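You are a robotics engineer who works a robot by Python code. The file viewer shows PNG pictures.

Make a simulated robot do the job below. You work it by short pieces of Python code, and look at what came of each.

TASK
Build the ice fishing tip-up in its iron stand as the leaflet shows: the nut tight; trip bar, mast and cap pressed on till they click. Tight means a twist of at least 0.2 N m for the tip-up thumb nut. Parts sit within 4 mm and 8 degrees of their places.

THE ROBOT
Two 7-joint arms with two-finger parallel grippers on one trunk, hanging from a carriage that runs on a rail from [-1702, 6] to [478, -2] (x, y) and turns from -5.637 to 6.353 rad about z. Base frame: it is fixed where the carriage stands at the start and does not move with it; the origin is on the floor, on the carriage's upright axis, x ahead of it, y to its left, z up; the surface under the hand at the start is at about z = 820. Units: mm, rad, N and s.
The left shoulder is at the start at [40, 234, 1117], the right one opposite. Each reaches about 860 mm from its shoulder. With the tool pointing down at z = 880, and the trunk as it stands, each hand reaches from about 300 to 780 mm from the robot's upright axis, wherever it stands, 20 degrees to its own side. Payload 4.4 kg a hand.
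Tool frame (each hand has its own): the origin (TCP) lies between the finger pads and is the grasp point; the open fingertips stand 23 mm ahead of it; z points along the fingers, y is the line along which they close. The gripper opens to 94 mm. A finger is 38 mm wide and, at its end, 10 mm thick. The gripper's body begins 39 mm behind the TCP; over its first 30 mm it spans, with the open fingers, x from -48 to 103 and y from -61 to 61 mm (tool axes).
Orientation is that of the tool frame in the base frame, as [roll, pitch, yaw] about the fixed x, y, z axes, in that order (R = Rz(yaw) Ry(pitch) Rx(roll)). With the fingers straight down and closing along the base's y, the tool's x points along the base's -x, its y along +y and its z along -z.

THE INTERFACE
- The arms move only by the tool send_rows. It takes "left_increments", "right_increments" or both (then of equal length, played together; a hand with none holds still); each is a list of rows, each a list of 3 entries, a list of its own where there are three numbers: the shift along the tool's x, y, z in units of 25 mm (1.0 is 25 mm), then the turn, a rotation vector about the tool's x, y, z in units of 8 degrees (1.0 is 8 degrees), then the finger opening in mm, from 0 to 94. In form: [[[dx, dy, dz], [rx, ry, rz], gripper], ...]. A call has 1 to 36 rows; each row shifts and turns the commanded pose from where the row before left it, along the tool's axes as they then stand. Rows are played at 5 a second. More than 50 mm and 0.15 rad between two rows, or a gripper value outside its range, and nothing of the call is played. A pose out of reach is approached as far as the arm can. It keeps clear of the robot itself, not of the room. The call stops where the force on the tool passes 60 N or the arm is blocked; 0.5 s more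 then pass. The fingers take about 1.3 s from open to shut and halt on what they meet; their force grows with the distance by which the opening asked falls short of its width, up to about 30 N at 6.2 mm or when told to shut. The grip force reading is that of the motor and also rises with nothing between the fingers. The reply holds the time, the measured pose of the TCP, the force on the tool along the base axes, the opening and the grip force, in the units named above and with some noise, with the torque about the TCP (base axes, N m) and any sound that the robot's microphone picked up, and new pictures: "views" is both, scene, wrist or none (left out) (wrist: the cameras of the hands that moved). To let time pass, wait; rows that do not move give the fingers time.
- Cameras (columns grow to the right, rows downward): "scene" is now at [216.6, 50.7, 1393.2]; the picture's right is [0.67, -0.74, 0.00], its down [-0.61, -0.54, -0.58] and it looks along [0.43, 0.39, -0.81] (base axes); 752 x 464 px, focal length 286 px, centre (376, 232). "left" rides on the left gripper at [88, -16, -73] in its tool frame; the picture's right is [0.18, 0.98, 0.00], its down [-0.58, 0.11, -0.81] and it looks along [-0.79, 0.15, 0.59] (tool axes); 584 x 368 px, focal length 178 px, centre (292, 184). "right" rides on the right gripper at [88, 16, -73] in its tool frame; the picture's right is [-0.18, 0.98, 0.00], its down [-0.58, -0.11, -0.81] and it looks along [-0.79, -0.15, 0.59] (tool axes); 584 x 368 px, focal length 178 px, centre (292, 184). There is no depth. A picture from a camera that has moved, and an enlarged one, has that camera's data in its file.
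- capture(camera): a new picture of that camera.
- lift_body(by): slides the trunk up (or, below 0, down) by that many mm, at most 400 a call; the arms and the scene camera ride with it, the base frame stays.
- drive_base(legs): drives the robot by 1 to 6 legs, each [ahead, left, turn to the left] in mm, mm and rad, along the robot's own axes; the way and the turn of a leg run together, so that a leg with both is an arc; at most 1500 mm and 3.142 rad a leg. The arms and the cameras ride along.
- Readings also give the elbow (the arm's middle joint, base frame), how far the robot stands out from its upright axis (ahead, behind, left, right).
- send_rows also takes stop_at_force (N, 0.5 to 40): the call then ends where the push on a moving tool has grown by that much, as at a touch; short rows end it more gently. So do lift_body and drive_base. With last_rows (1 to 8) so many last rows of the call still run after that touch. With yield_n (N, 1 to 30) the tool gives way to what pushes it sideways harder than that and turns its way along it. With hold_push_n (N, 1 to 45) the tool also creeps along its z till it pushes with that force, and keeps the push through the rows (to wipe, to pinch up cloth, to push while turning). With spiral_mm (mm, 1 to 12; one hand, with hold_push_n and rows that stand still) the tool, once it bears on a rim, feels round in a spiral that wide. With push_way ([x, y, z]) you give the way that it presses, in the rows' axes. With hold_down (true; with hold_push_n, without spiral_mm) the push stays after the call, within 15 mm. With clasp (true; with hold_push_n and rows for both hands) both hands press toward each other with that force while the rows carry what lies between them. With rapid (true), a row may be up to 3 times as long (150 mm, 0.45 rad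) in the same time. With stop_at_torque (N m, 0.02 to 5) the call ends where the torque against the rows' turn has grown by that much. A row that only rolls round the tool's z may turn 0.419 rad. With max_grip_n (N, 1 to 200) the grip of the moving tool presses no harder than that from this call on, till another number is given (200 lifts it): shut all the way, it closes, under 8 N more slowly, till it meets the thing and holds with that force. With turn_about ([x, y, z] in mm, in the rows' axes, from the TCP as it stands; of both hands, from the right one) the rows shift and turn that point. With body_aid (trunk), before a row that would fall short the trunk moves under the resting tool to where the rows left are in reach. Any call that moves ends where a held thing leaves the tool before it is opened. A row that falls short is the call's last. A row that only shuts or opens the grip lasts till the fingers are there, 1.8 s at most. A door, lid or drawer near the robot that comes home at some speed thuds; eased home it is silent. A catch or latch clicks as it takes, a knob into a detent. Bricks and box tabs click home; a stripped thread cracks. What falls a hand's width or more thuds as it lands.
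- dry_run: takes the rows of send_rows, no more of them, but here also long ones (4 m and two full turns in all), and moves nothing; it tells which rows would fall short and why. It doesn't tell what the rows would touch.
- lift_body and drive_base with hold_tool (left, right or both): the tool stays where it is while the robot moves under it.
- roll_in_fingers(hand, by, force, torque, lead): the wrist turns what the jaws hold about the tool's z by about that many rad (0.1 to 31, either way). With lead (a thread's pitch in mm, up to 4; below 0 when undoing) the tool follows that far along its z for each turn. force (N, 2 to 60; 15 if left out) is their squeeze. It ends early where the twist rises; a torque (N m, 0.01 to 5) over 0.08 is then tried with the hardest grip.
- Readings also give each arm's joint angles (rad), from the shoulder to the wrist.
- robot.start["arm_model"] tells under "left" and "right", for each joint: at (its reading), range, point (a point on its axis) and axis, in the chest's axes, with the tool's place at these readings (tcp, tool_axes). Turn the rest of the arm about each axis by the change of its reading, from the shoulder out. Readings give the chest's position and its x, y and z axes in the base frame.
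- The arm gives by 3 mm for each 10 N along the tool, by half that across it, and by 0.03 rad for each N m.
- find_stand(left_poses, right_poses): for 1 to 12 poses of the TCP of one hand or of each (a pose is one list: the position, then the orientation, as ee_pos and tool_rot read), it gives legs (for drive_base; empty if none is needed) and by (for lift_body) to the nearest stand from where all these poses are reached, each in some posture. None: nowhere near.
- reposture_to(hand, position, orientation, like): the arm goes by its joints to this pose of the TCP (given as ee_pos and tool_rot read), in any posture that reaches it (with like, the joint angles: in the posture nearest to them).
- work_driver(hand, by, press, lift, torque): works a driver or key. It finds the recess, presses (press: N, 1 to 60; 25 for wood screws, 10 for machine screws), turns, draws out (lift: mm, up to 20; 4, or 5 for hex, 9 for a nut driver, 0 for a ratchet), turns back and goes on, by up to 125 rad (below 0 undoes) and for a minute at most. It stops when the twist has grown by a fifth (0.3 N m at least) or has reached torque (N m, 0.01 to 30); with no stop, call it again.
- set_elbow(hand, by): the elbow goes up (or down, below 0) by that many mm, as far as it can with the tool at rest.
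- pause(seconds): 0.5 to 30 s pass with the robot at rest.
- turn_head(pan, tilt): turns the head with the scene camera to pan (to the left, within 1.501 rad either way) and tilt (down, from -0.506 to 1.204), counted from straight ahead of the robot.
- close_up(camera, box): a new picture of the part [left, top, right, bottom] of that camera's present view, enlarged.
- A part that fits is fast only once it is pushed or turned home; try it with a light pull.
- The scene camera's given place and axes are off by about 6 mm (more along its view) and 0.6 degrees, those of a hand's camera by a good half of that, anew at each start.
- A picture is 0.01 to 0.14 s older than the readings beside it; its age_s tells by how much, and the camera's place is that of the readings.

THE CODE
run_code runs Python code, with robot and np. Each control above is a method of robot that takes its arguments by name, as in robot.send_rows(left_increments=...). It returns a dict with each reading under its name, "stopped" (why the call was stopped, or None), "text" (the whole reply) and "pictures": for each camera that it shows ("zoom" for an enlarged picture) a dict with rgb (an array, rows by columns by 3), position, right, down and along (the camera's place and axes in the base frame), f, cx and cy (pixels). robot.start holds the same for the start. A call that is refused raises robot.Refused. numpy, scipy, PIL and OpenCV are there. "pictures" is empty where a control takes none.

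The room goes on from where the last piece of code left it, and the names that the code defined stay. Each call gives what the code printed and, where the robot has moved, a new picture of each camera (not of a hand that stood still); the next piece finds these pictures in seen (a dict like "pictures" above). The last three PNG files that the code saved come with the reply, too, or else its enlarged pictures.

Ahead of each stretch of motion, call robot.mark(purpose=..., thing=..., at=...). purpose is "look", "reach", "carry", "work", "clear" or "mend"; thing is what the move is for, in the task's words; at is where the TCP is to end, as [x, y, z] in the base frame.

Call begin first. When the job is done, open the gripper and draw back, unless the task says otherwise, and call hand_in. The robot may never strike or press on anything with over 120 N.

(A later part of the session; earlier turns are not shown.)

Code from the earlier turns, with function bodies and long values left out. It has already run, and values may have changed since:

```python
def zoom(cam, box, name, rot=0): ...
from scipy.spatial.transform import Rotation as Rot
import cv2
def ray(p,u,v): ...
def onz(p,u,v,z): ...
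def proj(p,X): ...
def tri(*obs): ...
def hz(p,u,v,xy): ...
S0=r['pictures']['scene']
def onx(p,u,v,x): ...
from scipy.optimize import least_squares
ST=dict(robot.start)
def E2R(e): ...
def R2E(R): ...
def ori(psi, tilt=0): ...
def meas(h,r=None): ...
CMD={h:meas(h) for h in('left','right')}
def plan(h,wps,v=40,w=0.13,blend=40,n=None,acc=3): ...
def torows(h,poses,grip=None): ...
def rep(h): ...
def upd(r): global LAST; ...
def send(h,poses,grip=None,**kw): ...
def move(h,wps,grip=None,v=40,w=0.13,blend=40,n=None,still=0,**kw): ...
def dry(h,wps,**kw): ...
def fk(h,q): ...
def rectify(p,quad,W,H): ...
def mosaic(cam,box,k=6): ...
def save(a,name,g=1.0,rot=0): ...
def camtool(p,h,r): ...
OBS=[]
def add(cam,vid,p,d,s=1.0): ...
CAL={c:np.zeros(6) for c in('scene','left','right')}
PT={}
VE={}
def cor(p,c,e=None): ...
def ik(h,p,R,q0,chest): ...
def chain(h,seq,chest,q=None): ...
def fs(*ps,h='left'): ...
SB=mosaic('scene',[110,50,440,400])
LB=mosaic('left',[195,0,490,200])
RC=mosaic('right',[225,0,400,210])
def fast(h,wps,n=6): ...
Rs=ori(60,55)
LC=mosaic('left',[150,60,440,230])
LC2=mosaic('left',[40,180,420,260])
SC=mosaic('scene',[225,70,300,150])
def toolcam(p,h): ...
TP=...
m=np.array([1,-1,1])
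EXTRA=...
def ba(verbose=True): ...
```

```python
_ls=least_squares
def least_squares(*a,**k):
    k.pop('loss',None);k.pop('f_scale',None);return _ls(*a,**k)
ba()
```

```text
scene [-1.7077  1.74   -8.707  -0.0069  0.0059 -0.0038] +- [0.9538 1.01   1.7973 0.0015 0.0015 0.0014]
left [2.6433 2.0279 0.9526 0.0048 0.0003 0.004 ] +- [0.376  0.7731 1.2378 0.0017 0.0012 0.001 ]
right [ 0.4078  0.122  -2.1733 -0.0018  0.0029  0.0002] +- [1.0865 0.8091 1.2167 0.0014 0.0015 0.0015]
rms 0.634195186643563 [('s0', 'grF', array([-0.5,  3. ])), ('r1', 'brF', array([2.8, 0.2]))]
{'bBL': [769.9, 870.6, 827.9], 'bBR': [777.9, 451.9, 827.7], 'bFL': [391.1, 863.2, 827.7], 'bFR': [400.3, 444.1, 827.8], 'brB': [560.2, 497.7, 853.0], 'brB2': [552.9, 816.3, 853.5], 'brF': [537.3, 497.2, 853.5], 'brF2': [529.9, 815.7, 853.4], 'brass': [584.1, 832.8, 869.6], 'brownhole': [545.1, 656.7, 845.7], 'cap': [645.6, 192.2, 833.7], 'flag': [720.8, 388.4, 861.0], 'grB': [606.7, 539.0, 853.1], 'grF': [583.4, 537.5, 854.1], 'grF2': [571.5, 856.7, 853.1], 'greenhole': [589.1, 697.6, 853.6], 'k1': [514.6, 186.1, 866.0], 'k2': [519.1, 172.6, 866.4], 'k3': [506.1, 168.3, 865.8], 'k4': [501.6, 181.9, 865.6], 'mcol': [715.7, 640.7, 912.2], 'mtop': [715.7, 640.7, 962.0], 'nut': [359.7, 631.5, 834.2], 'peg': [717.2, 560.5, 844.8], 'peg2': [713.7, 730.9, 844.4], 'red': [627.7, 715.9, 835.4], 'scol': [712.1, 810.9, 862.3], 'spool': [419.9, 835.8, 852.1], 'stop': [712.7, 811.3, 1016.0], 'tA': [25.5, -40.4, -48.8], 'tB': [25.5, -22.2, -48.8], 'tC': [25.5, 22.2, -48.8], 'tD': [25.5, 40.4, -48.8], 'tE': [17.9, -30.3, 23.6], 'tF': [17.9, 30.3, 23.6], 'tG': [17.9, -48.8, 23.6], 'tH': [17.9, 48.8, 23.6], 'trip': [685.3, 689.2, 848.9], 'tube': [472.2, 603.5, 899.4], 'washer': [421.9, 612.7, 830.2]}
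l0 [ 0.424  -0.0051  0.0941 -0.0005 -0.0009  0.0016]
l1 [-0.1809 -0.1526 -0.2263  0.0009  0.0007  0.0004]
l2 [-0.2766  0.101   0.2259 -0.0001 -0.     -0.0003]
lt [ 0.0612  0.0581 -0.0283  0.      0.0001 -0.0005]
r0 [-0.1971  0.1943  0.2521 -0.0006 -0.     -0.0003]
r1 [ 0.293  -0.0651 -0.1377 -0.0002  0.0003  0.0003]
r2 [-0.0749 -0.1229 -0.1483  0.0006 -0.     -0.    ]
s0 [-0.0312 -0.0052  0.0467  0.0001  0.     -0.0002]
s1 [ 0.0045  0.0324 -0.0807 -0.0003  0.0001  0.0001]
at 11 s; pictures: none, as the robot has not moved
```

```python
g=np.array([712.5,811.0,985]);K=np.mean([PT['k%d'%i] for i in(1,2,3,4)],0);print(K)
robot.mark(purpose='reach',thing='spindle',at=g.tolist())
r=move('left',[(g,Rs)],grip=26,v=25)
def grip(h,w,n=1,**kw): return send(h,[CMD[h]]*n,w,**kw)
r=grip('left',0,2)
```

```text
[510.3544 177.2171 865.9397]
left t 12.2 pos [713.8 814.3 984.4] err [ 1.3  3.3 -0.6] rot err [0.08 0.01 0.18] F [-0.4, 0.1, 0.0] M [0.0, -0.01, 0.01] w 26.4 gf 0.1 q [-0.94  2.12  0.16  1.03  1.19 -0.54 -1.64] stop None {"left joints allow a turn about the tool's z of": [1.396, -4.712]}
left t 13.1 pos [713.7 814.4 984.4] err [ 1.2  3.4 -0.6] rot err [0.1  0.04 0.11] F [0.5, -0.2, 0.0] M [-0.02, 0.01, 0.02] w 7.6 gf 29.5 q [-0.94  2.12  0.16  1.03  1.19 -0.54 -1.64] stop None {'left_mean force': [-0.22, -0.05, 0.4], 'right_mean force': [-0.23, 0.14, 0.19], "left joints allow a turn about the tool's z of": [1.396, -4.712]}
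at 13 s; pictures: scene, left
```

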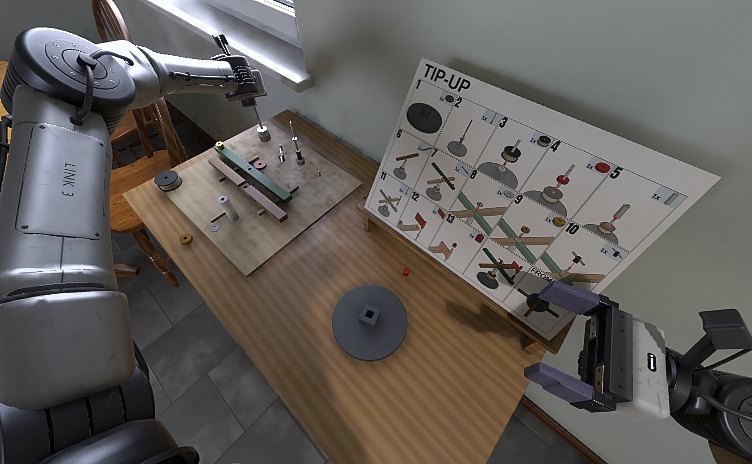

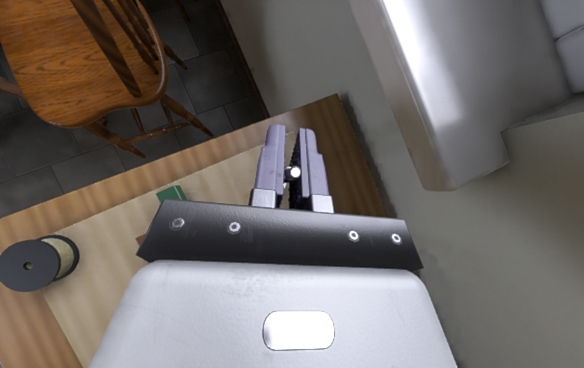

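```python
def camtcp(h,p=None):
    p=p or robot.capture(camera=h)['pictures'][h];t=toolcam(p,h)
    M=lambda p:np.column_stack([p['right'],p['down'],p['along']])
    R=Rot.from_matrix(M(p)@M(t).T).as_matrix();return p['position']-R@t['position'],R
def sync(h,wc=0.2):
    a=meas(h);b=camtcp(h);c=CMD[h];w=[(1-wc)/2,(1-wc)/2,wc]
    dd=lambda a:((a[0]-c[0]).round(1),np.degrees(Rot.from_matrix(a[1]@c[1].T).as_rotvec()).round(2))
    print('sync read',*dd(a),'cam',*dd(b))
    CMD[h]=(w[0]*a[0]+w[1]*b[0]+w[2]*c[0],Rot.from_matrix(np.array([a[1],b[1],c[1]])).mean(w).as_matrix());return CMD[h]
p0,R0_=sync('left')
foot_t=R0_.T@(np.array([712.1,810.9,828])-p0);print(foot_t)
Rp=ori(258,55);tp=np.array([*K[:2],K[2]+10])-Rp@foot_t
robot.mark(purpose='carry',thing='spindle',at=tp.tolist())
r=move('left',[(p0+[0,0,50],R0_),([660,750,1065],ori(85,55)),([560,500,1075],ori(160,55)),(tp+[0,25,25],ori(250,55)),(tp,Rp)],blend=20,w=.145)
```

```text
sync read [ 1.2  3.4 -0.6] [0.1  0.04 0.11] cam [ 1.1  1.2 -1.9] [0.06 0.01 0.07]
[-129.1977   -0.0287   87.4801]
left t 19.3 pos [ 510.3  174.4 1032.2] err [ 0.5 -0.4  0.3] rot err [-0.01 -0.02 -0.07] F [-0.1, 0.8, -1.5] M [0.0, 0.01, -0.01] w 7.6 gf 29.7 q [-0.8   2.06  0.68  2.33  2.73 -0.68  1.77] stop None {"left joints allow a turn about the tool's z of": [5.061, -1.222]}
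at 19 s; pictures: scene, left
```

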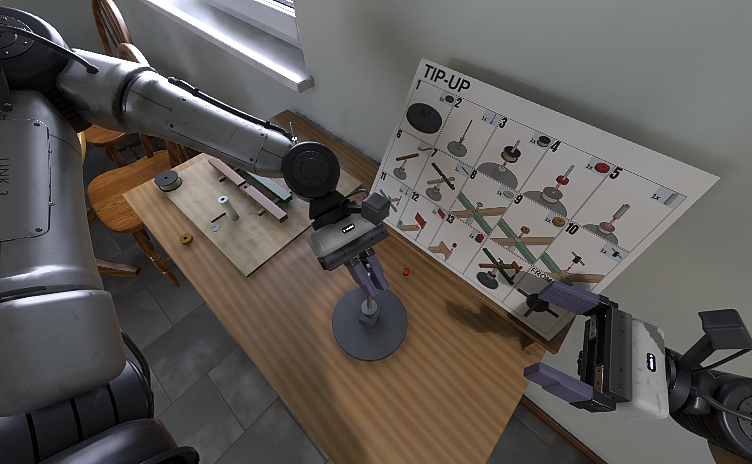

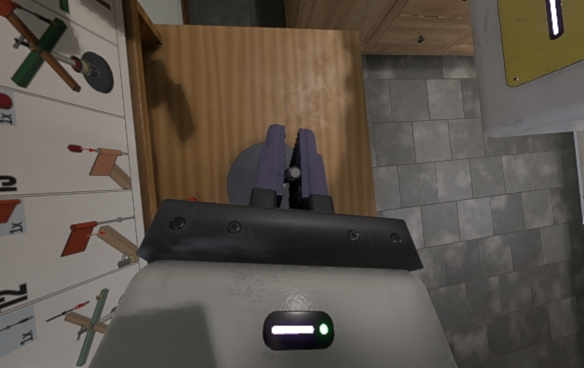

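```python
FIX={'scene':cor({k:v for k,v in SB.items() if k!='rgb'},'scene',VE['s1']),'right':cor({k:v for k,v in RC.items() if k!='rgb'},'right',VE['r2'])}
def look(cam,X,hw=30,hh=30,up=2,navg=2):
    # enlarged picture about the point X with calibrated camera data
    p=robot.capture(camera=cam)['pictures'][cam]
    def cal(p):
        q=cor(p,cam)
        if cam in FIX:
            for k in('position','right','down','along'): q[k]=FIX[cam][k]
        return q
    u,v=proj(cal(p),X).round().astype(int);H,W=p['rgb'].shape[:2]
    box=[int(max(0,u-hw)),int(max(0,v-hh)),int(min(W,u+hw)),int(min(H,v+hh))]
    ms=[mosaic(cam,box) for _ in range(navg)];m=ms[0]
    m['rgb']=cv2.resize(np.mean([x['rgb'] for x in ms],0),None,fx=up,fy=up,interpolation=cv2.INTER_CUBIC).clip(0,255)
    for k in('f','cx','cy'):m[k]*=up
    q=cal(m);q['raw']={k:v for k,v in m.items() if k!='rgb'};return q
A=look('scene',K+[0,0,25],22,26,3);B=look('right',K+[0,0,25],18,18,4)
save(A,'a.png',.6);save(B,'b.png',.6)
print([proj(A,PT['k%d'%i]).round() for i in(1,2,3,4)],[proj(B,PT['k%d'%i]).round() for i in(1,2,3,4)])
print(A['raw']['position']-SB['position'],B['raw']['position']-RC['position'],ST['chest position'])
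```

```text
[array([360., 469.]), array([483., 520.]), array([430., 640.]), array([305., 586.])] [array([532., 573.]), array([546., 668.]), array([406., 698.]), array([396., 600.])]
[0.6 0.  0.7] [2.  0.  0.4] [168.9, 0.0, 1117.4]
at 19 s; pictures: a.png, b.png
```

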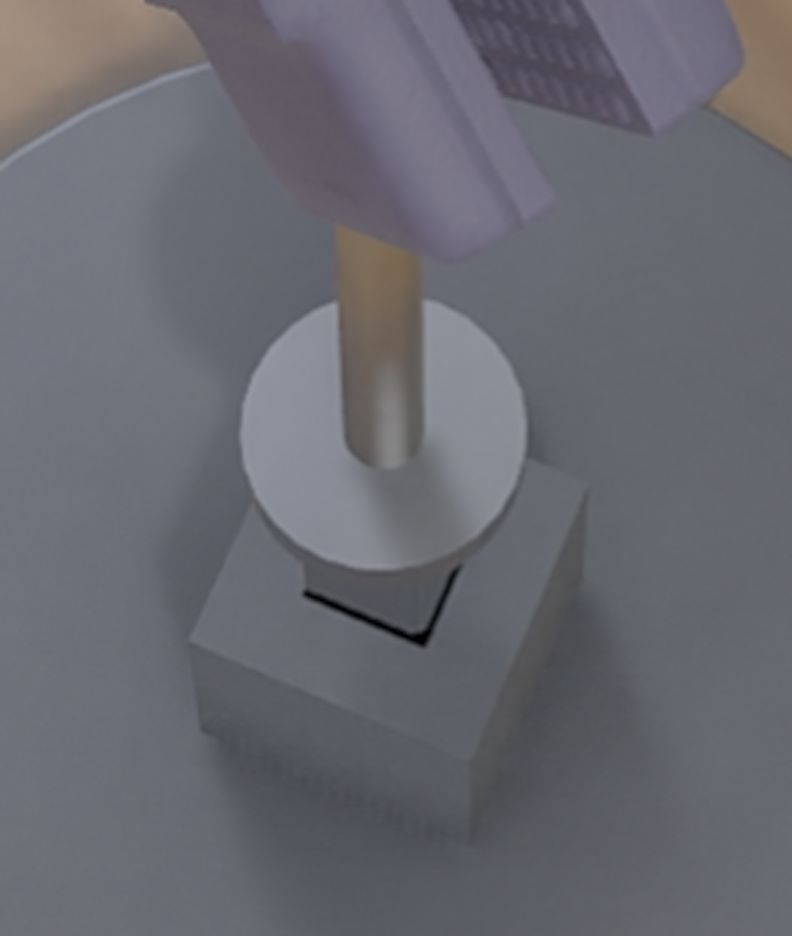

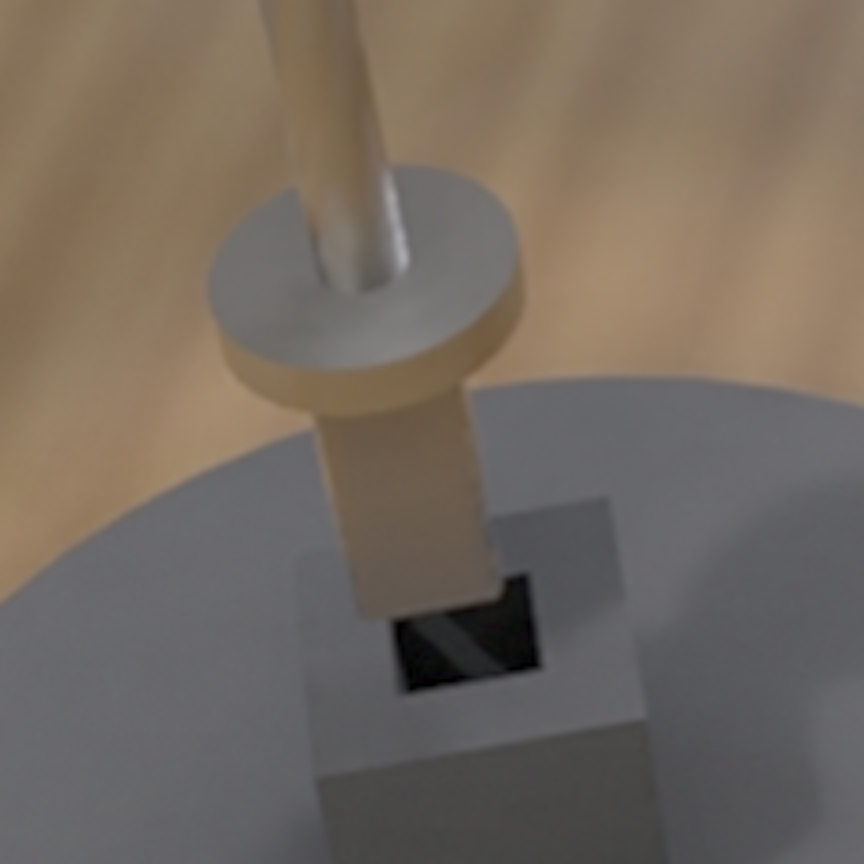

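```python
X,e=tri((A,383.5+2.5,432-7),(B,364+3.7,268+1));print(X,e,X-K)
for z in(875,877,879):
    print(z,[ (onz(A,u+2.5,v-7,z)-K).round(1) for u,v in[(306,589),(412,633),(426,627),(456,570)]],[(onz(B,u+3.7,v+1,z)-K).round(1) for u,v in[(368,619),(495,598)]])
print([ (onz(A,u+2.5,v-7,K[2])-K).round(1) for u,v in[(189,637),(471,756),(590,486)]],[(onz(B,u+3.7,v+1,K[2])-K).round(1) for u,v in[(316,776),(647,717),(608,497)]])
```

```text
[508.2716 175.7579 910.5951] [0.2, 0.2] [-2.0828 -1.4593 44.6553]
875 [array([-10.4,   2.3,   9.1]), array([-6.4, -8.9,  9.1]), array([-5. , -9.5,  9.1]), array([ 1.5, -7.8,  9.1])] [array([-6.2, -8.2,  9.1]), array([ 5.5, -4.5,  9.1])]
877 [array([-10.9,   1.8,  11.1]), array([-6.9, -9.3, 11.1]), array([ -5.5, -10. ,  11.1]), array([ 1. , -8.3, 11.1])] [array([ -5.3, -10.3,  11.1]), array([ 6.3, -6.7, 11.1])]
879 [array([-11.3,   1.3,  13.1]), array([-7.4, -9.8, 13.1]), array([ -6. , -10.4,  13.1]), array([ 0.4, -8.7, 13.1])] [array([ -4.4, -12.4,  13.1]), array([ 7.1, -8.8, 13.1])]
[array([-20.2,  10.2,   0. ]), array([ -9.6, -19.9,   0. ]), array([ 20. , -10.1,   0. ])] [array([ -9.8, -20.2,   0. ]), array([ 20.3, -10. ,   0. ]), array([ 9.7, 20. ,  0. ])]
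at 19 s; pictures: none, as the robot has not moved
```

```python
p,R=CMD['left'];p1=p+[2.0,1.4,-5]
robot.mark(purpose='carry',thing='spindle',at=(p1+[0,0,-35]).tolist())
r=move('left',[(p1,R),(p1+[0,0,-36],R)],v=5,blend=1,stop_at_force=4)
print(r['text'][:200])
A=look('scene',K+[0,0,15],22,22,2,1);B=look('right',K+[0,0,15],22,22,2,1)
save(np.hstack([A['rgb'],B['rgb']]),'a.png',.6)
```

```text
left t 22.5 pos [511.3 175.1 992.7] err [-0.5 -1.1  1.8] rot err [-0.18 -0.01 -0.14] F [0.3, 0.2, 1.0] M [-0.02, -0.03, 0.01] w 7.6 gf 30.5 q [-0.9   2.06  0.66  2.32  2.7  -0.62  1.69] stop stopped in row 12 (left hand): the force on the tool changed by as much as was asked; the commanded pose now lies on the row's line, as far along as the tool got {"left joints allow a turn about the tool's z of": [4.887, -1.396], 'stopped in row 12 (left hand)': "the force on the tool changed by as much as was asked; the commanded pose now lies on the row's line, as far along as the tool got"}
time: 22.5
left_ee_pos: [511.3, 175.1, 992.7]
left_tool_rot: [-3.14, -0.963, -1.784]
left_ft_force: [0.3, 0.2, 1.0]
left_moment: [-0.02, -0.03, 0.01]
left_gripper_width: 7.6
left_grip_force: 30.5
left
at 22 s; pictures: scene, left, a.png
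```

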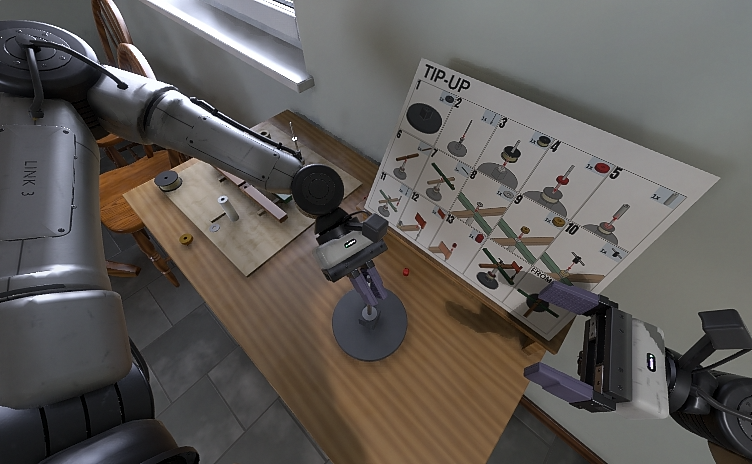

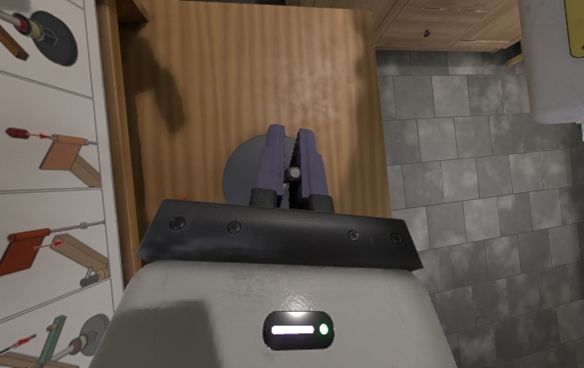

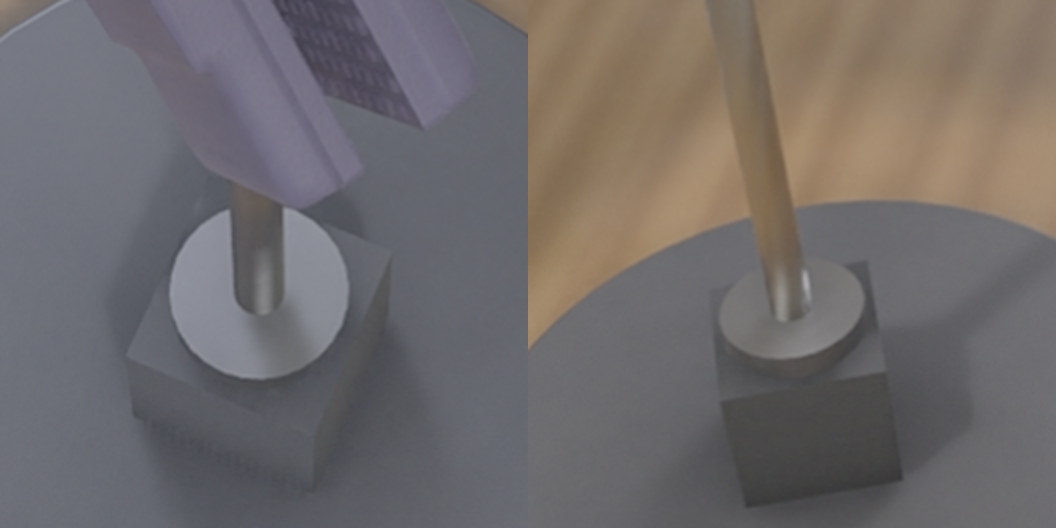

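```python
c=cor(LC2,'left',VE['l2']);print([np.linalg.norm(onz(c,u,v,852.1)-PT['spool']).round(1) for u,v in[(38,203),(341,188),(200,66),(182,325)]])
def hv(psi): return np.array([np.cos(np.radians(psi)),np.sin(np.radians(psi)),0])
p,R=CMD['left']
for psi in(340,350,365):
    Rg=ori(psi,62);g=np.array([*PT['spool'][:2],857.5])-9*hv(psi);Rp=ori(255,62);t=np.array([*K[:2],1065])-9*hv(255)
    fast('left',[(p-60*R[:,2],R),(g+[0,0,60],Rg),(g,Rg),(g+[0,0,100],Rg),(t,Rp),(t-[0,0,165],Rp)])
```

```text
[np.float64(29.0), np.float64(28.6), np.float64(28.9), np.float64(29.0)]
left hand would fall short: row 36 (row 36: joint 1, 5 at its end (1 is at the shoulder); short by 19.0 mm and 0.0 rad; another posture of the arm reaches the last pose; with body_aid the robot looks for a place from which the rows are in reach)
left hand would fall short: row 36 (row 36: joint 1, 5 at its end (1 is at the shoulder); short by 19.0 mm and 0.0 rad; another posture of the arm reaches the last pose; with body_aid the robot looks for a place from which the rows are in reach)
left hand would fall short: row 36 (row 36: joint 1, 5 at its end (1 is at the shoulder); short by 19.0 mm and 0.0 rad; another posture of the arm reaches the last pose; with body_aid the robot looks for a place from which the rows are in reach)
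at 22 s; pictures: scene
```

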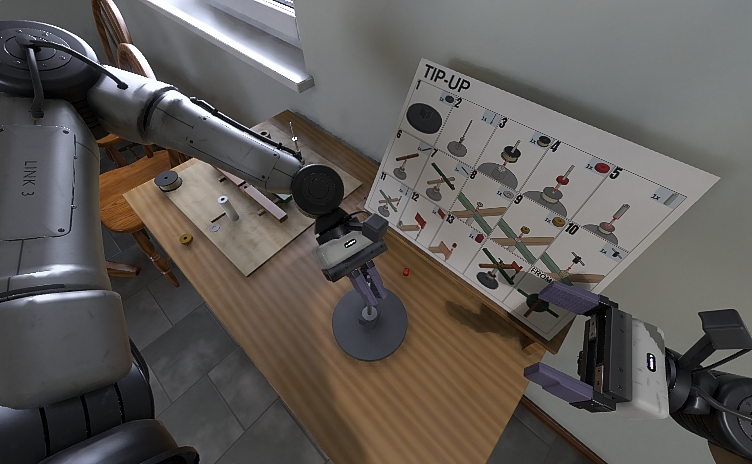

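```python
for pp,tl in((225,62),(240,62),(275,62),(240,60),(255,60)):
    psi=350;Rg=ori(psi,tl);g=np.array([*PT['spool'][:2],857.5])-9*hv(psi);Rp=ori(pp,tl);t=np.array([*K[:2],1065])-9*hv(pp)
    print(pp,tl,end=' ');fast('left',[(p-60*R[:,2],R),(g+[0,0,60],Rg),(g,Rg),(g+[0,0,100],Rg),(t,Rp),(t-[0,0,168],Rp)])
```

```text
225 62 left hand would fall short: row 35, 36 (row 35: joint 1, 5 at its end (1 is at the shoulder); short by 11.0 mm and 0.0 rad; another posture of the arm reaches the last pose; with body_aid the robot looks for a place from which the rows are in reach)
240 62 left hand would fall short: row 35, 36 (row 35: joint 1, 5 at its end (1 is at the shoulder); short by 6.0 mm and 0.0 rad; another posture of the arm reaches the last pose; with body_aid the robot looks for a place from which the rows are in reach)
275 62 left hand would fall short: row 36 (row 36: joint 1, 5 at its end (1 is at the shoulder); short by 11.0 mm and 0.0 rad; another posture of the arm reaches the last pose; with body_aid the robot looks for a place from which the rows are in reach)
240 60 left hand would fall short: row 36 (row 36: joint 1, 5 at its end (1 is at the shoulder); short by 17.0 mm and 0.0 rad; another posture of the arm reaches the last pose; with body_aid the robot looks for a place from which the rows are in reach)
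255 60 left hand would fall short: row 36 (row 36: joint 1, 5 at its end (1 is at the shoulder); short by 9.0 mm and 0.0 rad; another posture of the arm reaches the last pose; with body_aid the robot looks for a place from which the rows are in reach)
at 22 s; pictures: scene
```

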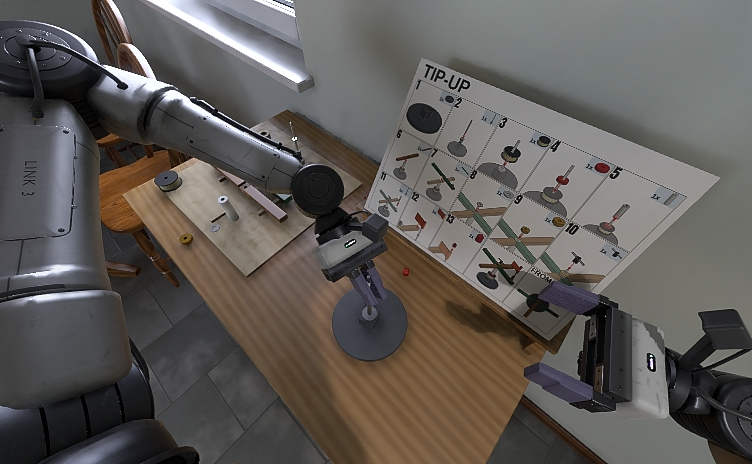

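```python
for pp,tl in((268,60),(275,60),(282,60),(282,62)):
    psi=350;Rg=ori(psi,tl);g=np.array([*PT['spool'][:2],859])-11*hv(psi);Rp=ori(pp,tl);t=np.array([*K[:2],1065])-11*hv(pp)
    print(pp,tl,end=' ');fast('left',[(p-60*R[:,2],R),(g+[0,0,60],Rg),(g,Rg),(g+[0,0,100],Rg),(t,Rp),(t-[0,0,164],Rp)])
c=cor(S0,'scene');im=cv2.resize(S0['rgb'],None,fx=3,fy=3,interpolation=cv2.INTER_CUBIC)
for dx,col in((-60,(255,0,0)),(60,(0,255,0)),(0,(0,128,255))):
    for a in np.linspace(0,6.28,60): cv2.circle(im,tuple((proj(c,[496+dx*.98+45*np.cos(a)*.2,97-dx*.2+45*np.cos(a)*.98,1263+45*np.sin(a)])*3).astype(int)),2,col,-1)
save(im[60:800,1250:2150],'a.png',.7)
```

```text
268 60 every row is in reach
275 60 every row is in reach
282 60 every row is in reach
282 62 left hand would fall short: row 36 (row 36: joint 1, 5 at its end (1 is at the shoulder); short by 5.0 mm and 0.0 rad; another posture of the arm reaches the last pose; with body_aid the robot looks for a place from which the rows are in reach)
at 22 s; pictures: scene, a.png
```

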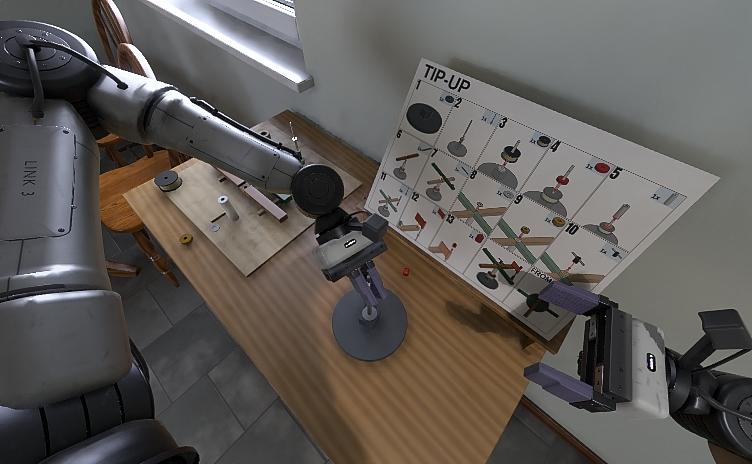

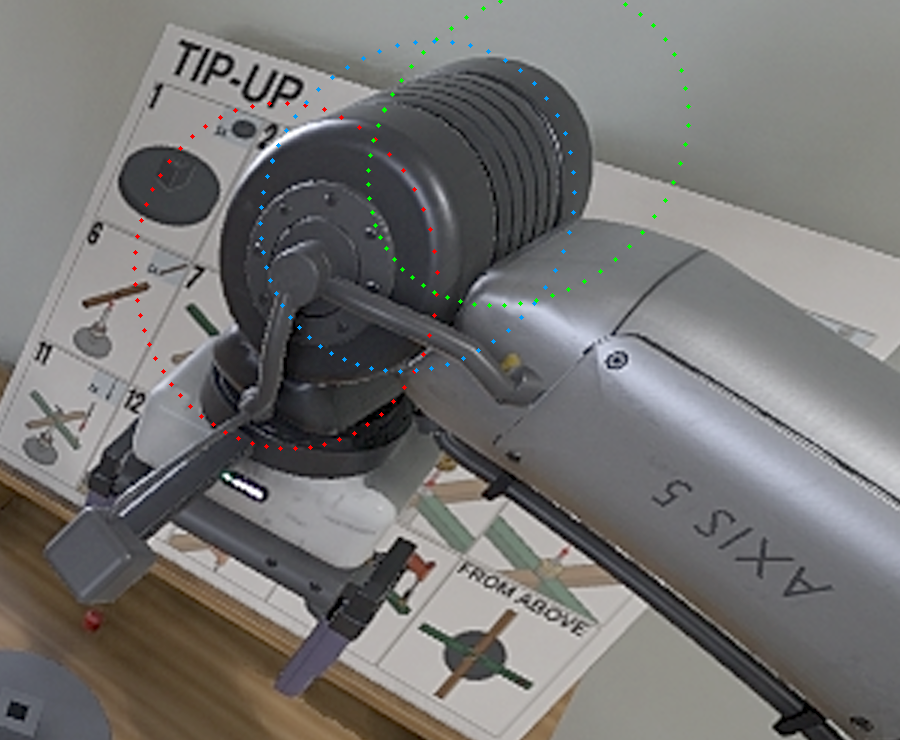

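```python
p,R=sync('left',0)
robot.mark(purpose='clear',thing='spindle',at=(p-60*R[:,2]).tolist())
r=grip('left',30)
Rg=ori(350,60);g=np.array([*PT['spool'][:2],858])-11*hv(350)
robot.mark(purpose='reach',thing='spool',at=g.tolist())
r=move('left',[(p-70*R[:,2],R),([440,600,1010],ori(315,60)),(g-15*hv(350)+[0,0,45],Rg)],grip=80)
sync('left')
A=look('left',PT['spool'],75,60,1,1);save(A,'a.png',.7);print(proj(A,PT['spool']))
B=look('scene',[*K[:2],1025],20,20,2);C=look('right',[*K[:2],1025],20,20,2);B2=look('scene',K,20,20,2);C2=look('right',K,20,20,2)
save(np.vstack([np.hstack([B['rgb'],C['rgb']]),np.hstack([B2['rgb'],C2['rgb']])]),'b.png',.6)
```

```text
sync read [0. 0. 0.] [0. 0. 0.] cam [-0.3  0.1 -0.8] [ 0.1  -0.09  0.01]
left t 23.2 pos [511.3 175.1 992.6] err [ 0.2 -0.1  0.3] rot err [-0.05  0.05 -0.01] F [-0.4, -1.2, -0.2] M [-0.01, 0.0, 0.05] w 30.2 gf 0.1 q [-0.9   2.06  0.66  2.32  2.7  -0.62  1.69] stop None {'left_mean force': [0.0, -0.07, 0.26], 'right_mean force': [-0.06, 0.09, -0.17], "left joints allow a turn about the tool's z of": [4.887, -1.396]}
left t 27.9 pos [393.2 840.6 903.7] err [-1.1  0.3  0.7] rot err [-0.19  0.16 -0.06] F [0.6, 0.0, -0.2] M [0.04, 0.04, -0.02] w 79.8 gf 0.1 q [-0.53  1.01  1.18  0.98  1.86 -1.39  1.85] stop None {"left joints allow a turn about the tool's z of": [4.887, -1.222]}
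sync read [-1.1  0.3  0.7] [-0.19  0.16 -0.06] cam [-2.1  0.8 -0.1] [-0.11  0.06  0.09]
[451.8727 362.8928]
at 28 s; pictures: scene, left, a.png, b.png
```

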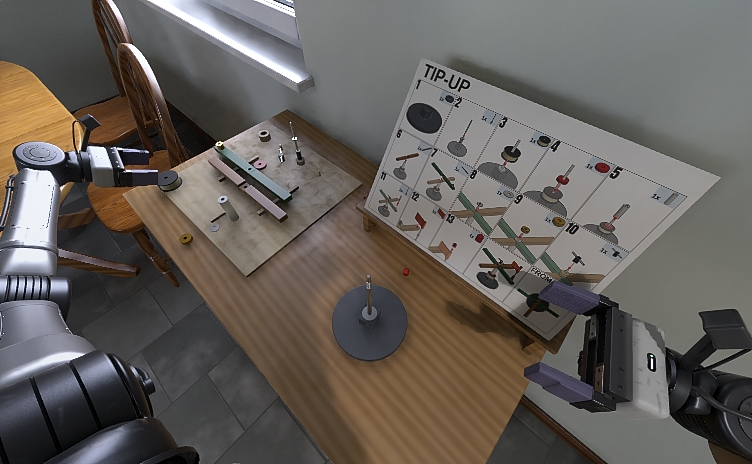

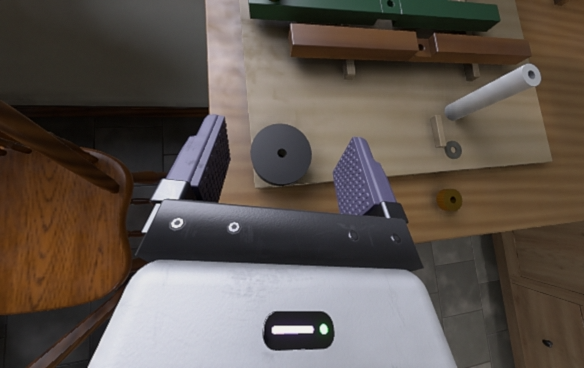

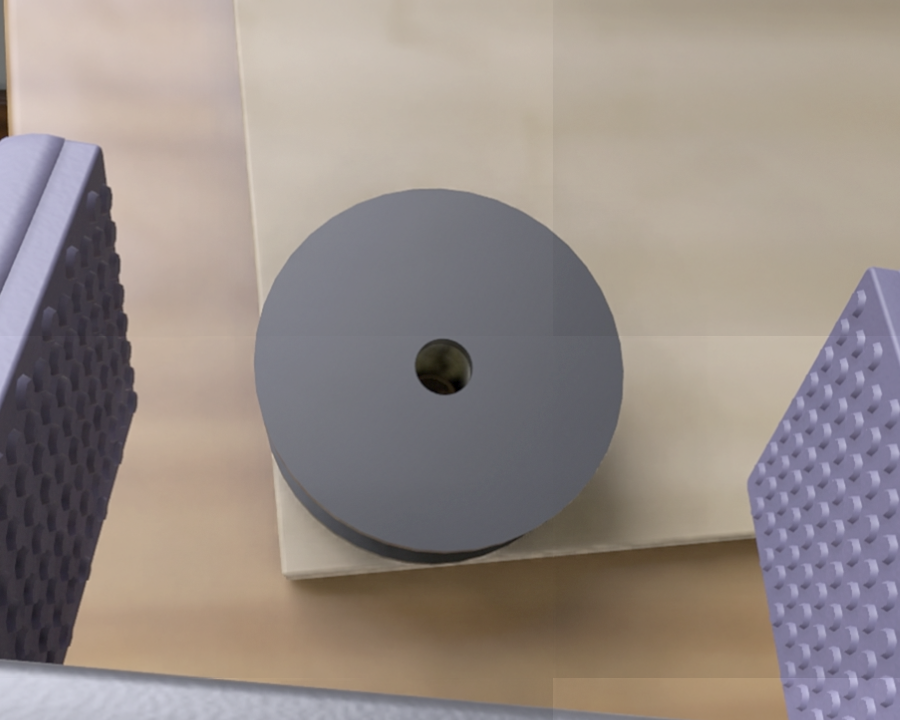

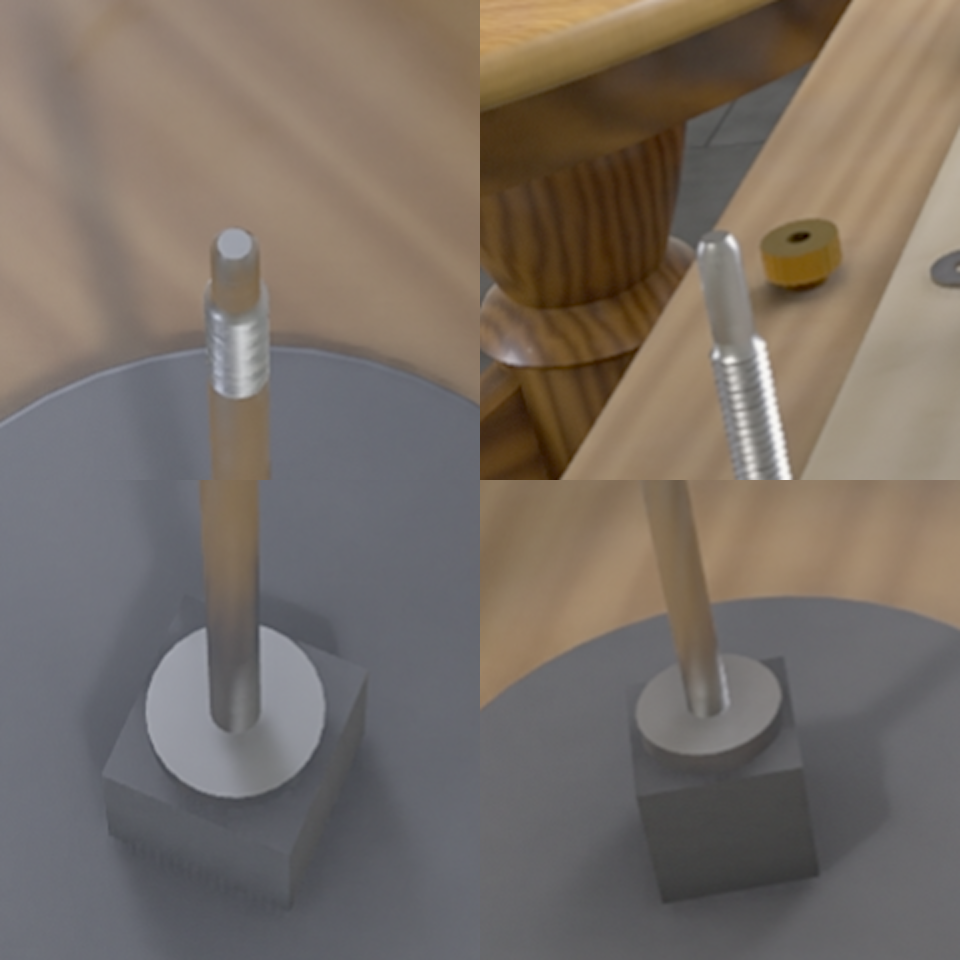

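```python
TIP,e=tri((B,234,244),(C,713.5-480,235));print(TIP,e,tri((B2,236,709-480),(C2,709-480,705-480)))
def hc(A,h='left'):
    # hand picture re-posed with the synced tool pose
    t=cor(toolcam(A,h),h);p,R=CMD[h];q=dict(t)
    q['position']=p+R@t['position']
    for k in('right','down','along'):q[k]=R@t[k]
    return q
X=onz(hc(A),444,367,852.1);print(X)
LD=mosaic('left',[370,0,560,220]);LDraw=A['raw']
g=np.array([*X[:2],858])-11*hv(350)
r=move('left',[(g,Rg)],v=25)
r=grip('left',0,1)
sync('left')
A=look('left',PT['spool'],60,50,1,1);save(A,'a.png',.7);save(LD,'b.png',.7)
```

```text
[ 509.9182  177.1716 1026.0239] [0.4, 0.4] (array([509.8685, 177.3193, 870.8697]), [0.1, 0.1])
[420.2122 836.6034 852.1   ]
left t 29.2 pos [409.6 839.3 860. ] err [0.2 0.8 2. ] rot err [-0.19  0.16 -0.  ] F [0.2, 0.1, -0.3] M [0.0, -0.01, 0.0] w 79.8 gf 0.1 q [-0.43  0.99  1.05  0.91  1.85 -1.35  1.77] stop None {"left joints allow a turn about the tool's z of": [4.712, -1.222]}
left t 30.5 pos [409.2 839.7 860.1] err [-0.2  1.2  2.1] rot err [ 0.15 -0.25  0.07] F [0.5, 0.0, 0.3] M [0.01, -0.02, -0.01] w 56.8 gf 29.7 q [-0.43  0.99  1.06  0.91  1.85 -1.34  1.76] stop None {'left_mean force': [-0.05, 0.01, 0.09], 'right_mean force': [0.11, 0.1, -0.16], "left joints allow a turn about the tool's z of": [4.712, -1.222]}
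sync read [-0.2  1.2  2.1] [ 0.15 -0.25  0.07] cam [-0.3  1.2  1.7] [ 0.28 -0.29  0.05]
at 31 s; pictures: scene, left, a.png, b.png
```

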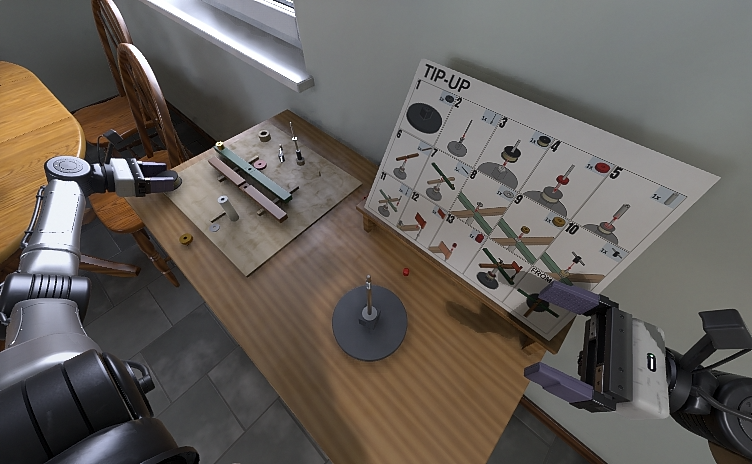

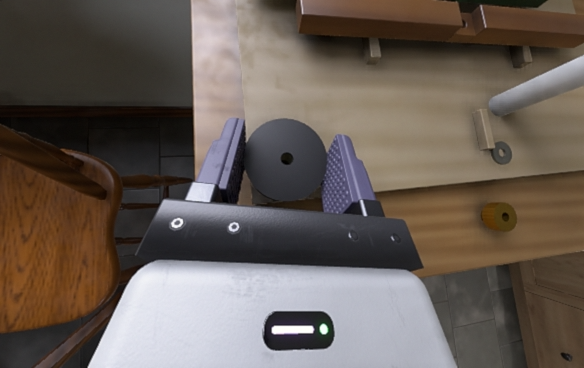

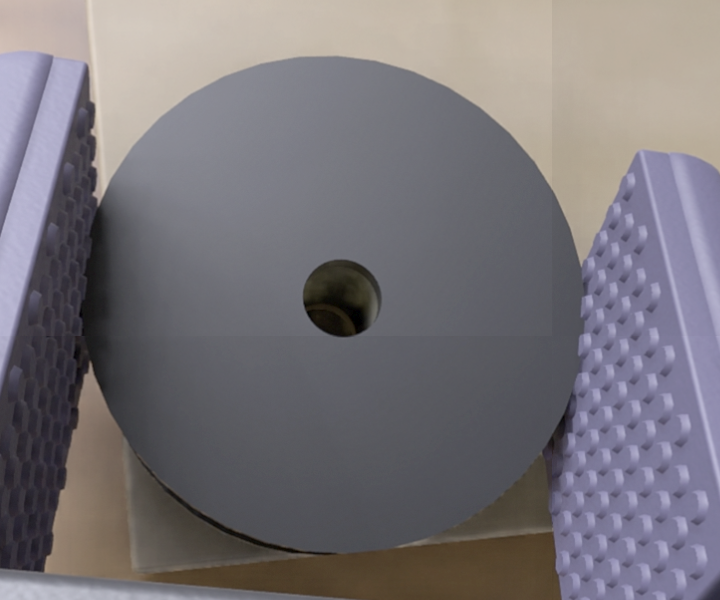

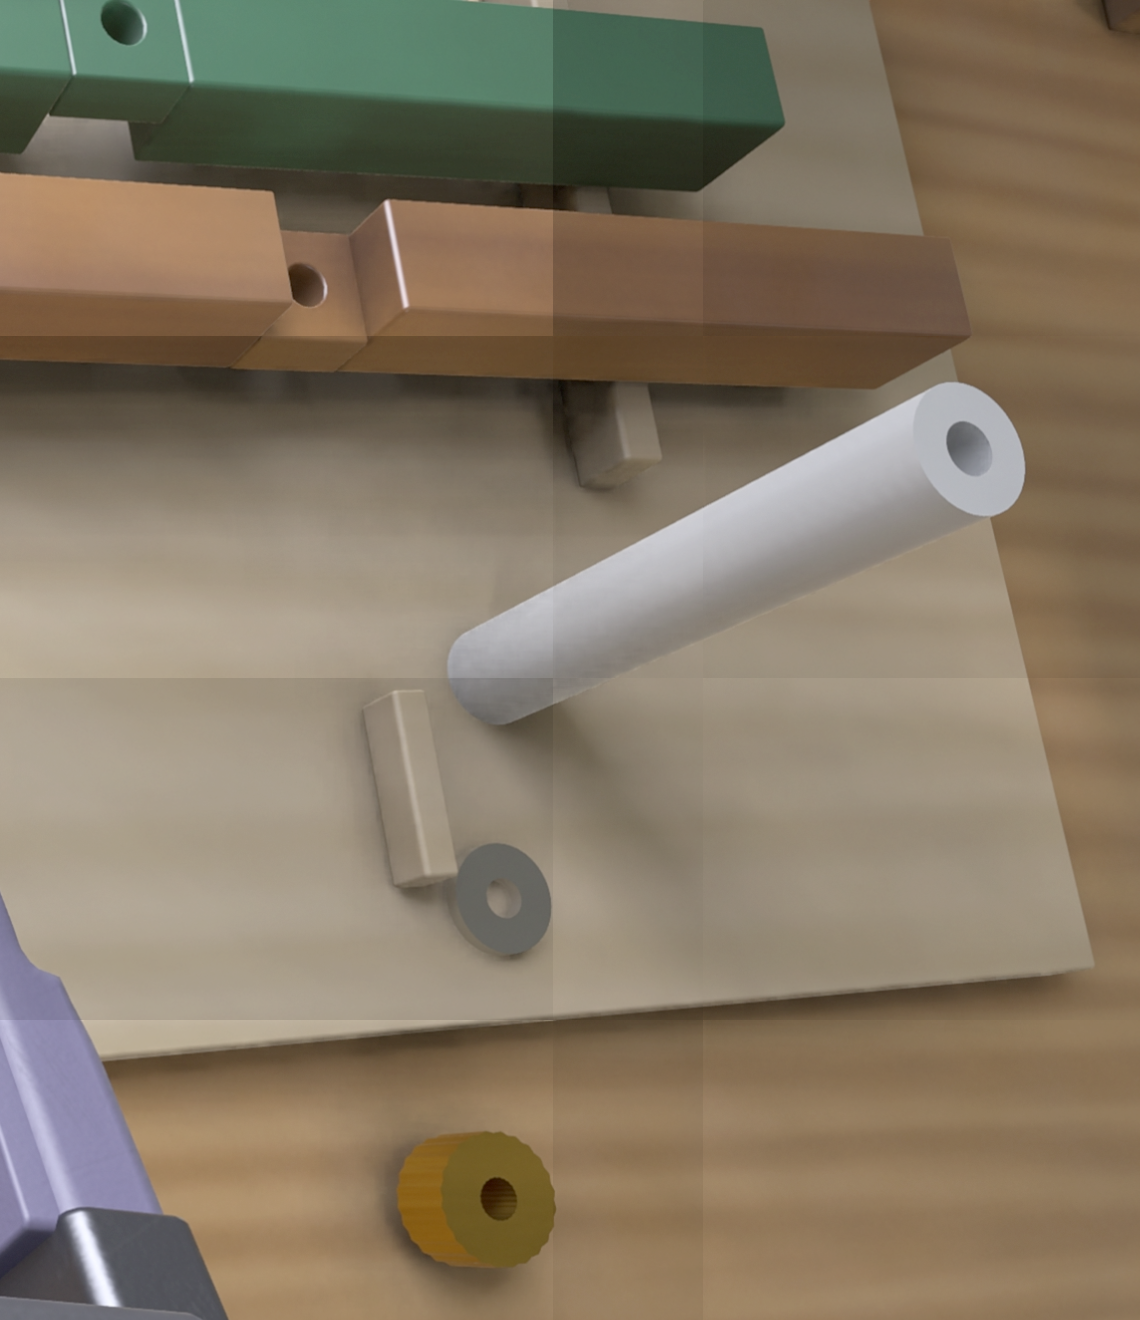

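```python
add('left','l3',LDraw,dict(spool=(444,367),bFL=(281,573)))
add('left','l3',LD,dict(greenhole=(123.5,22),brownhole=(305,285),tube=(969,448.5),washer=(504,899),nut=(499,1199),bFR=(1095,966),brF=(970,335),brB=(949,238),grF=(785,124),grB=(764,28)))
ba()
def totool(X,h='left'): p,R=CMD[h];return R.T@(np.array(X)-p)
X=onz(hc(A),342.5,298.5,PT['spool'][2]);top_t=totool(X);bot_t=totool(X-[0,0,24]);print(X,top_t)
Rp=ori(275,60);tp=TIP+[0,0,6]-Rp@bot_t;p,R=CMD['left']
robot.mark(purpose='carry',thing='spool',at=tp.tolist())
r=move('left',[(p+[0,0,70],R),([440,620,1040],ori(325,60)),(tp+[-5,50,20],ori(280,60)),(tp,Rp)])
sync('left')
def three(X,hw=60,hh=50,s=28):
    A=look('left',X,hw,hh,1,1);B=look('scene',X,s,s,2);C=look('right',X,s,s,2)
    save(A,'a.png',.6);save(np.hstack([B['rgb'],C['rgb']]),'b.png',.6);return A,B,C
A,B,C=three(TIP+[0,0,20],s=34)
print(proj(hc(A),CMD['left'][0]+CMD['left'][1]@top_t),proj(hc(A),TIP),proj(B,TIP),proj(C,TIP))
```

```text
scene [-1.9853  2.2879 -8.3865 -0.006   0.0064 -0.0041] +- [0.889  0.9067 1.5981 0.0014 0.0014 0.0012]
left [2.949  1.2115 1.3695 0.0034 0.0001 0.0039] +- [0.3056 0.5318 1.0394 0.0011 0.0009 0.0008]
right [ 0.4212  0.3129 -1.8433 -0.002   0.0039 -0.0004] +- [1.0076 0.721  1.1055 0.0013 0.0013 0.0013]
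rms 0.6432306867486716 [('s0', 'grF', array([-0.6,  3.2])), ('r1', 'brF', array([2.8, 0.4]))]
{'bBL': [770.8, 871.9, 827.1], 'bBR': [778.8, 452.4, 826.9], 'bFL': [391.6, 864.2, 826.8], 'bFR': [400.6, 444.5, 826.9], 'brB': [560.5, 497.9, 852.8], 'brB2': [553.3, 816.9, 852.9], 'brF': [537.7, 497.7, 852.7], 'brF2': [530.3, 816.2, 852.9], 'brass': [584.5, 833.4, 869.1], 'brownhole': [545.6, 657.2, 845.1], 'cap': [646.0, 192.4, 833.1], 'flag': [721.3, 388.8, 860.5], 'grB': [606.9, 539.1, 853.0], 'grF': [584.1, 538.3, 853.0], 'grF2': [572.0, 857.3, 852.6], 'greenhole': [589.6, 698.1, 853.2], 'k1': [514.9, 186.3, 865.3], 'k2': [519.5, 172.8, 865.7], 'k3': [506.5, 168.4, 865.1], 'k4': [501.9, 182.1, 864.8], 'mcol': [716.1, 641.2, 911.8], 'mtop': [716.1, 641.2, 961.6], 'nut': [360.0, 632.0, 833.3], 'peg': [717.8, 561.0, 844.4], 'peg2': [714.2, 731.5, 844.0], 'red': [628.2, 716.5, 834.8], 'scol': [712.6, 811.5, 861.9], 'spool': [420.1, 836.3, 851.4], 'stop': [713.2, 811.9, 1015.6], 'tA': [26.3, -40.0, -48.2], 'tB': [26.3, -21.9, -48.2], 'tC': [26.3, 21.9, -48.3], 'tD': [26.3, 40.0, -48.3], 'tE': [18.6, -30.0, 23.5], 'tF': [18.6, 30.0, 23.5], 'tG': [18.5, -48.4, 23.5], 'tH': [18.5, 48.4, 23.5], 'trip': [685.9, 689.7, 848.5], 'tube': [472.6, 604.3, 898.3], 'washer': [422.2, 613.3, 829.3]}
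l0 [ 0.5176  0.0791 -0.0351 -0.0004 -0.0007  0.0017]
l1 [-0.0961  0.0812 -0.265   0.0009  0.0008  0.0007]
l2 [-0.4084 -0.0688  0.2741  0.0001  0.0002 -0.0004]
l3 [ 0.3043 -0.1474  0.1727 -0.0005 -0.0002 -0.0002]
lt [-0.0594  0.0427 -0.0451  0.0001 -0.     -0.0005]
r0 [-0.2315  0.0887  0.1779 -0.0003 -0.0001 -0.0003]
r1 [ 0.2743 -0.0056 -0.074  -0.0004  0.0003  0.0004]
r2 [-0.021  -0.067  -0.1328  0.0005  0.0001 -0.0001]
s0 [-0.0525  0.0333  0.0673  0.     -0.     -0.0002]
s1 [ 0.0215  0.0024 -0.1    -0.0002  0.0002  0.0001]
[421.0916 837.3851 851.3673] [-1.0654  0.0366 14.5568]
left t 35.5 pos [ 510.5  187.2 1062.5] err [ 1.5 -1.9 -1.7] rot err [0.11 0.17 0.1 ] F [-0.1, -0.6, 0.2] M [0.02, -0.01, 0.01] w 56.8 gf 30.1 q [-0.71  1.86  0.71  2.43  2.51 -0.54  2.18] stop None {"left joints allow a turn about the tool's z of": [5.236, -1.047]}
sync read [ 1.5 -1.9 -1.7] [0.11 0.17 0.1 ] cam [ 1.1 -3.  -1. ] [0.08 0.11 0.21]
[366.4953 256.5004] [344.3959 321.0427] [414.5246 480.2805] [447.2803 573.5178]
at 36 s; pictures: scene, left, a.png, b.png
```

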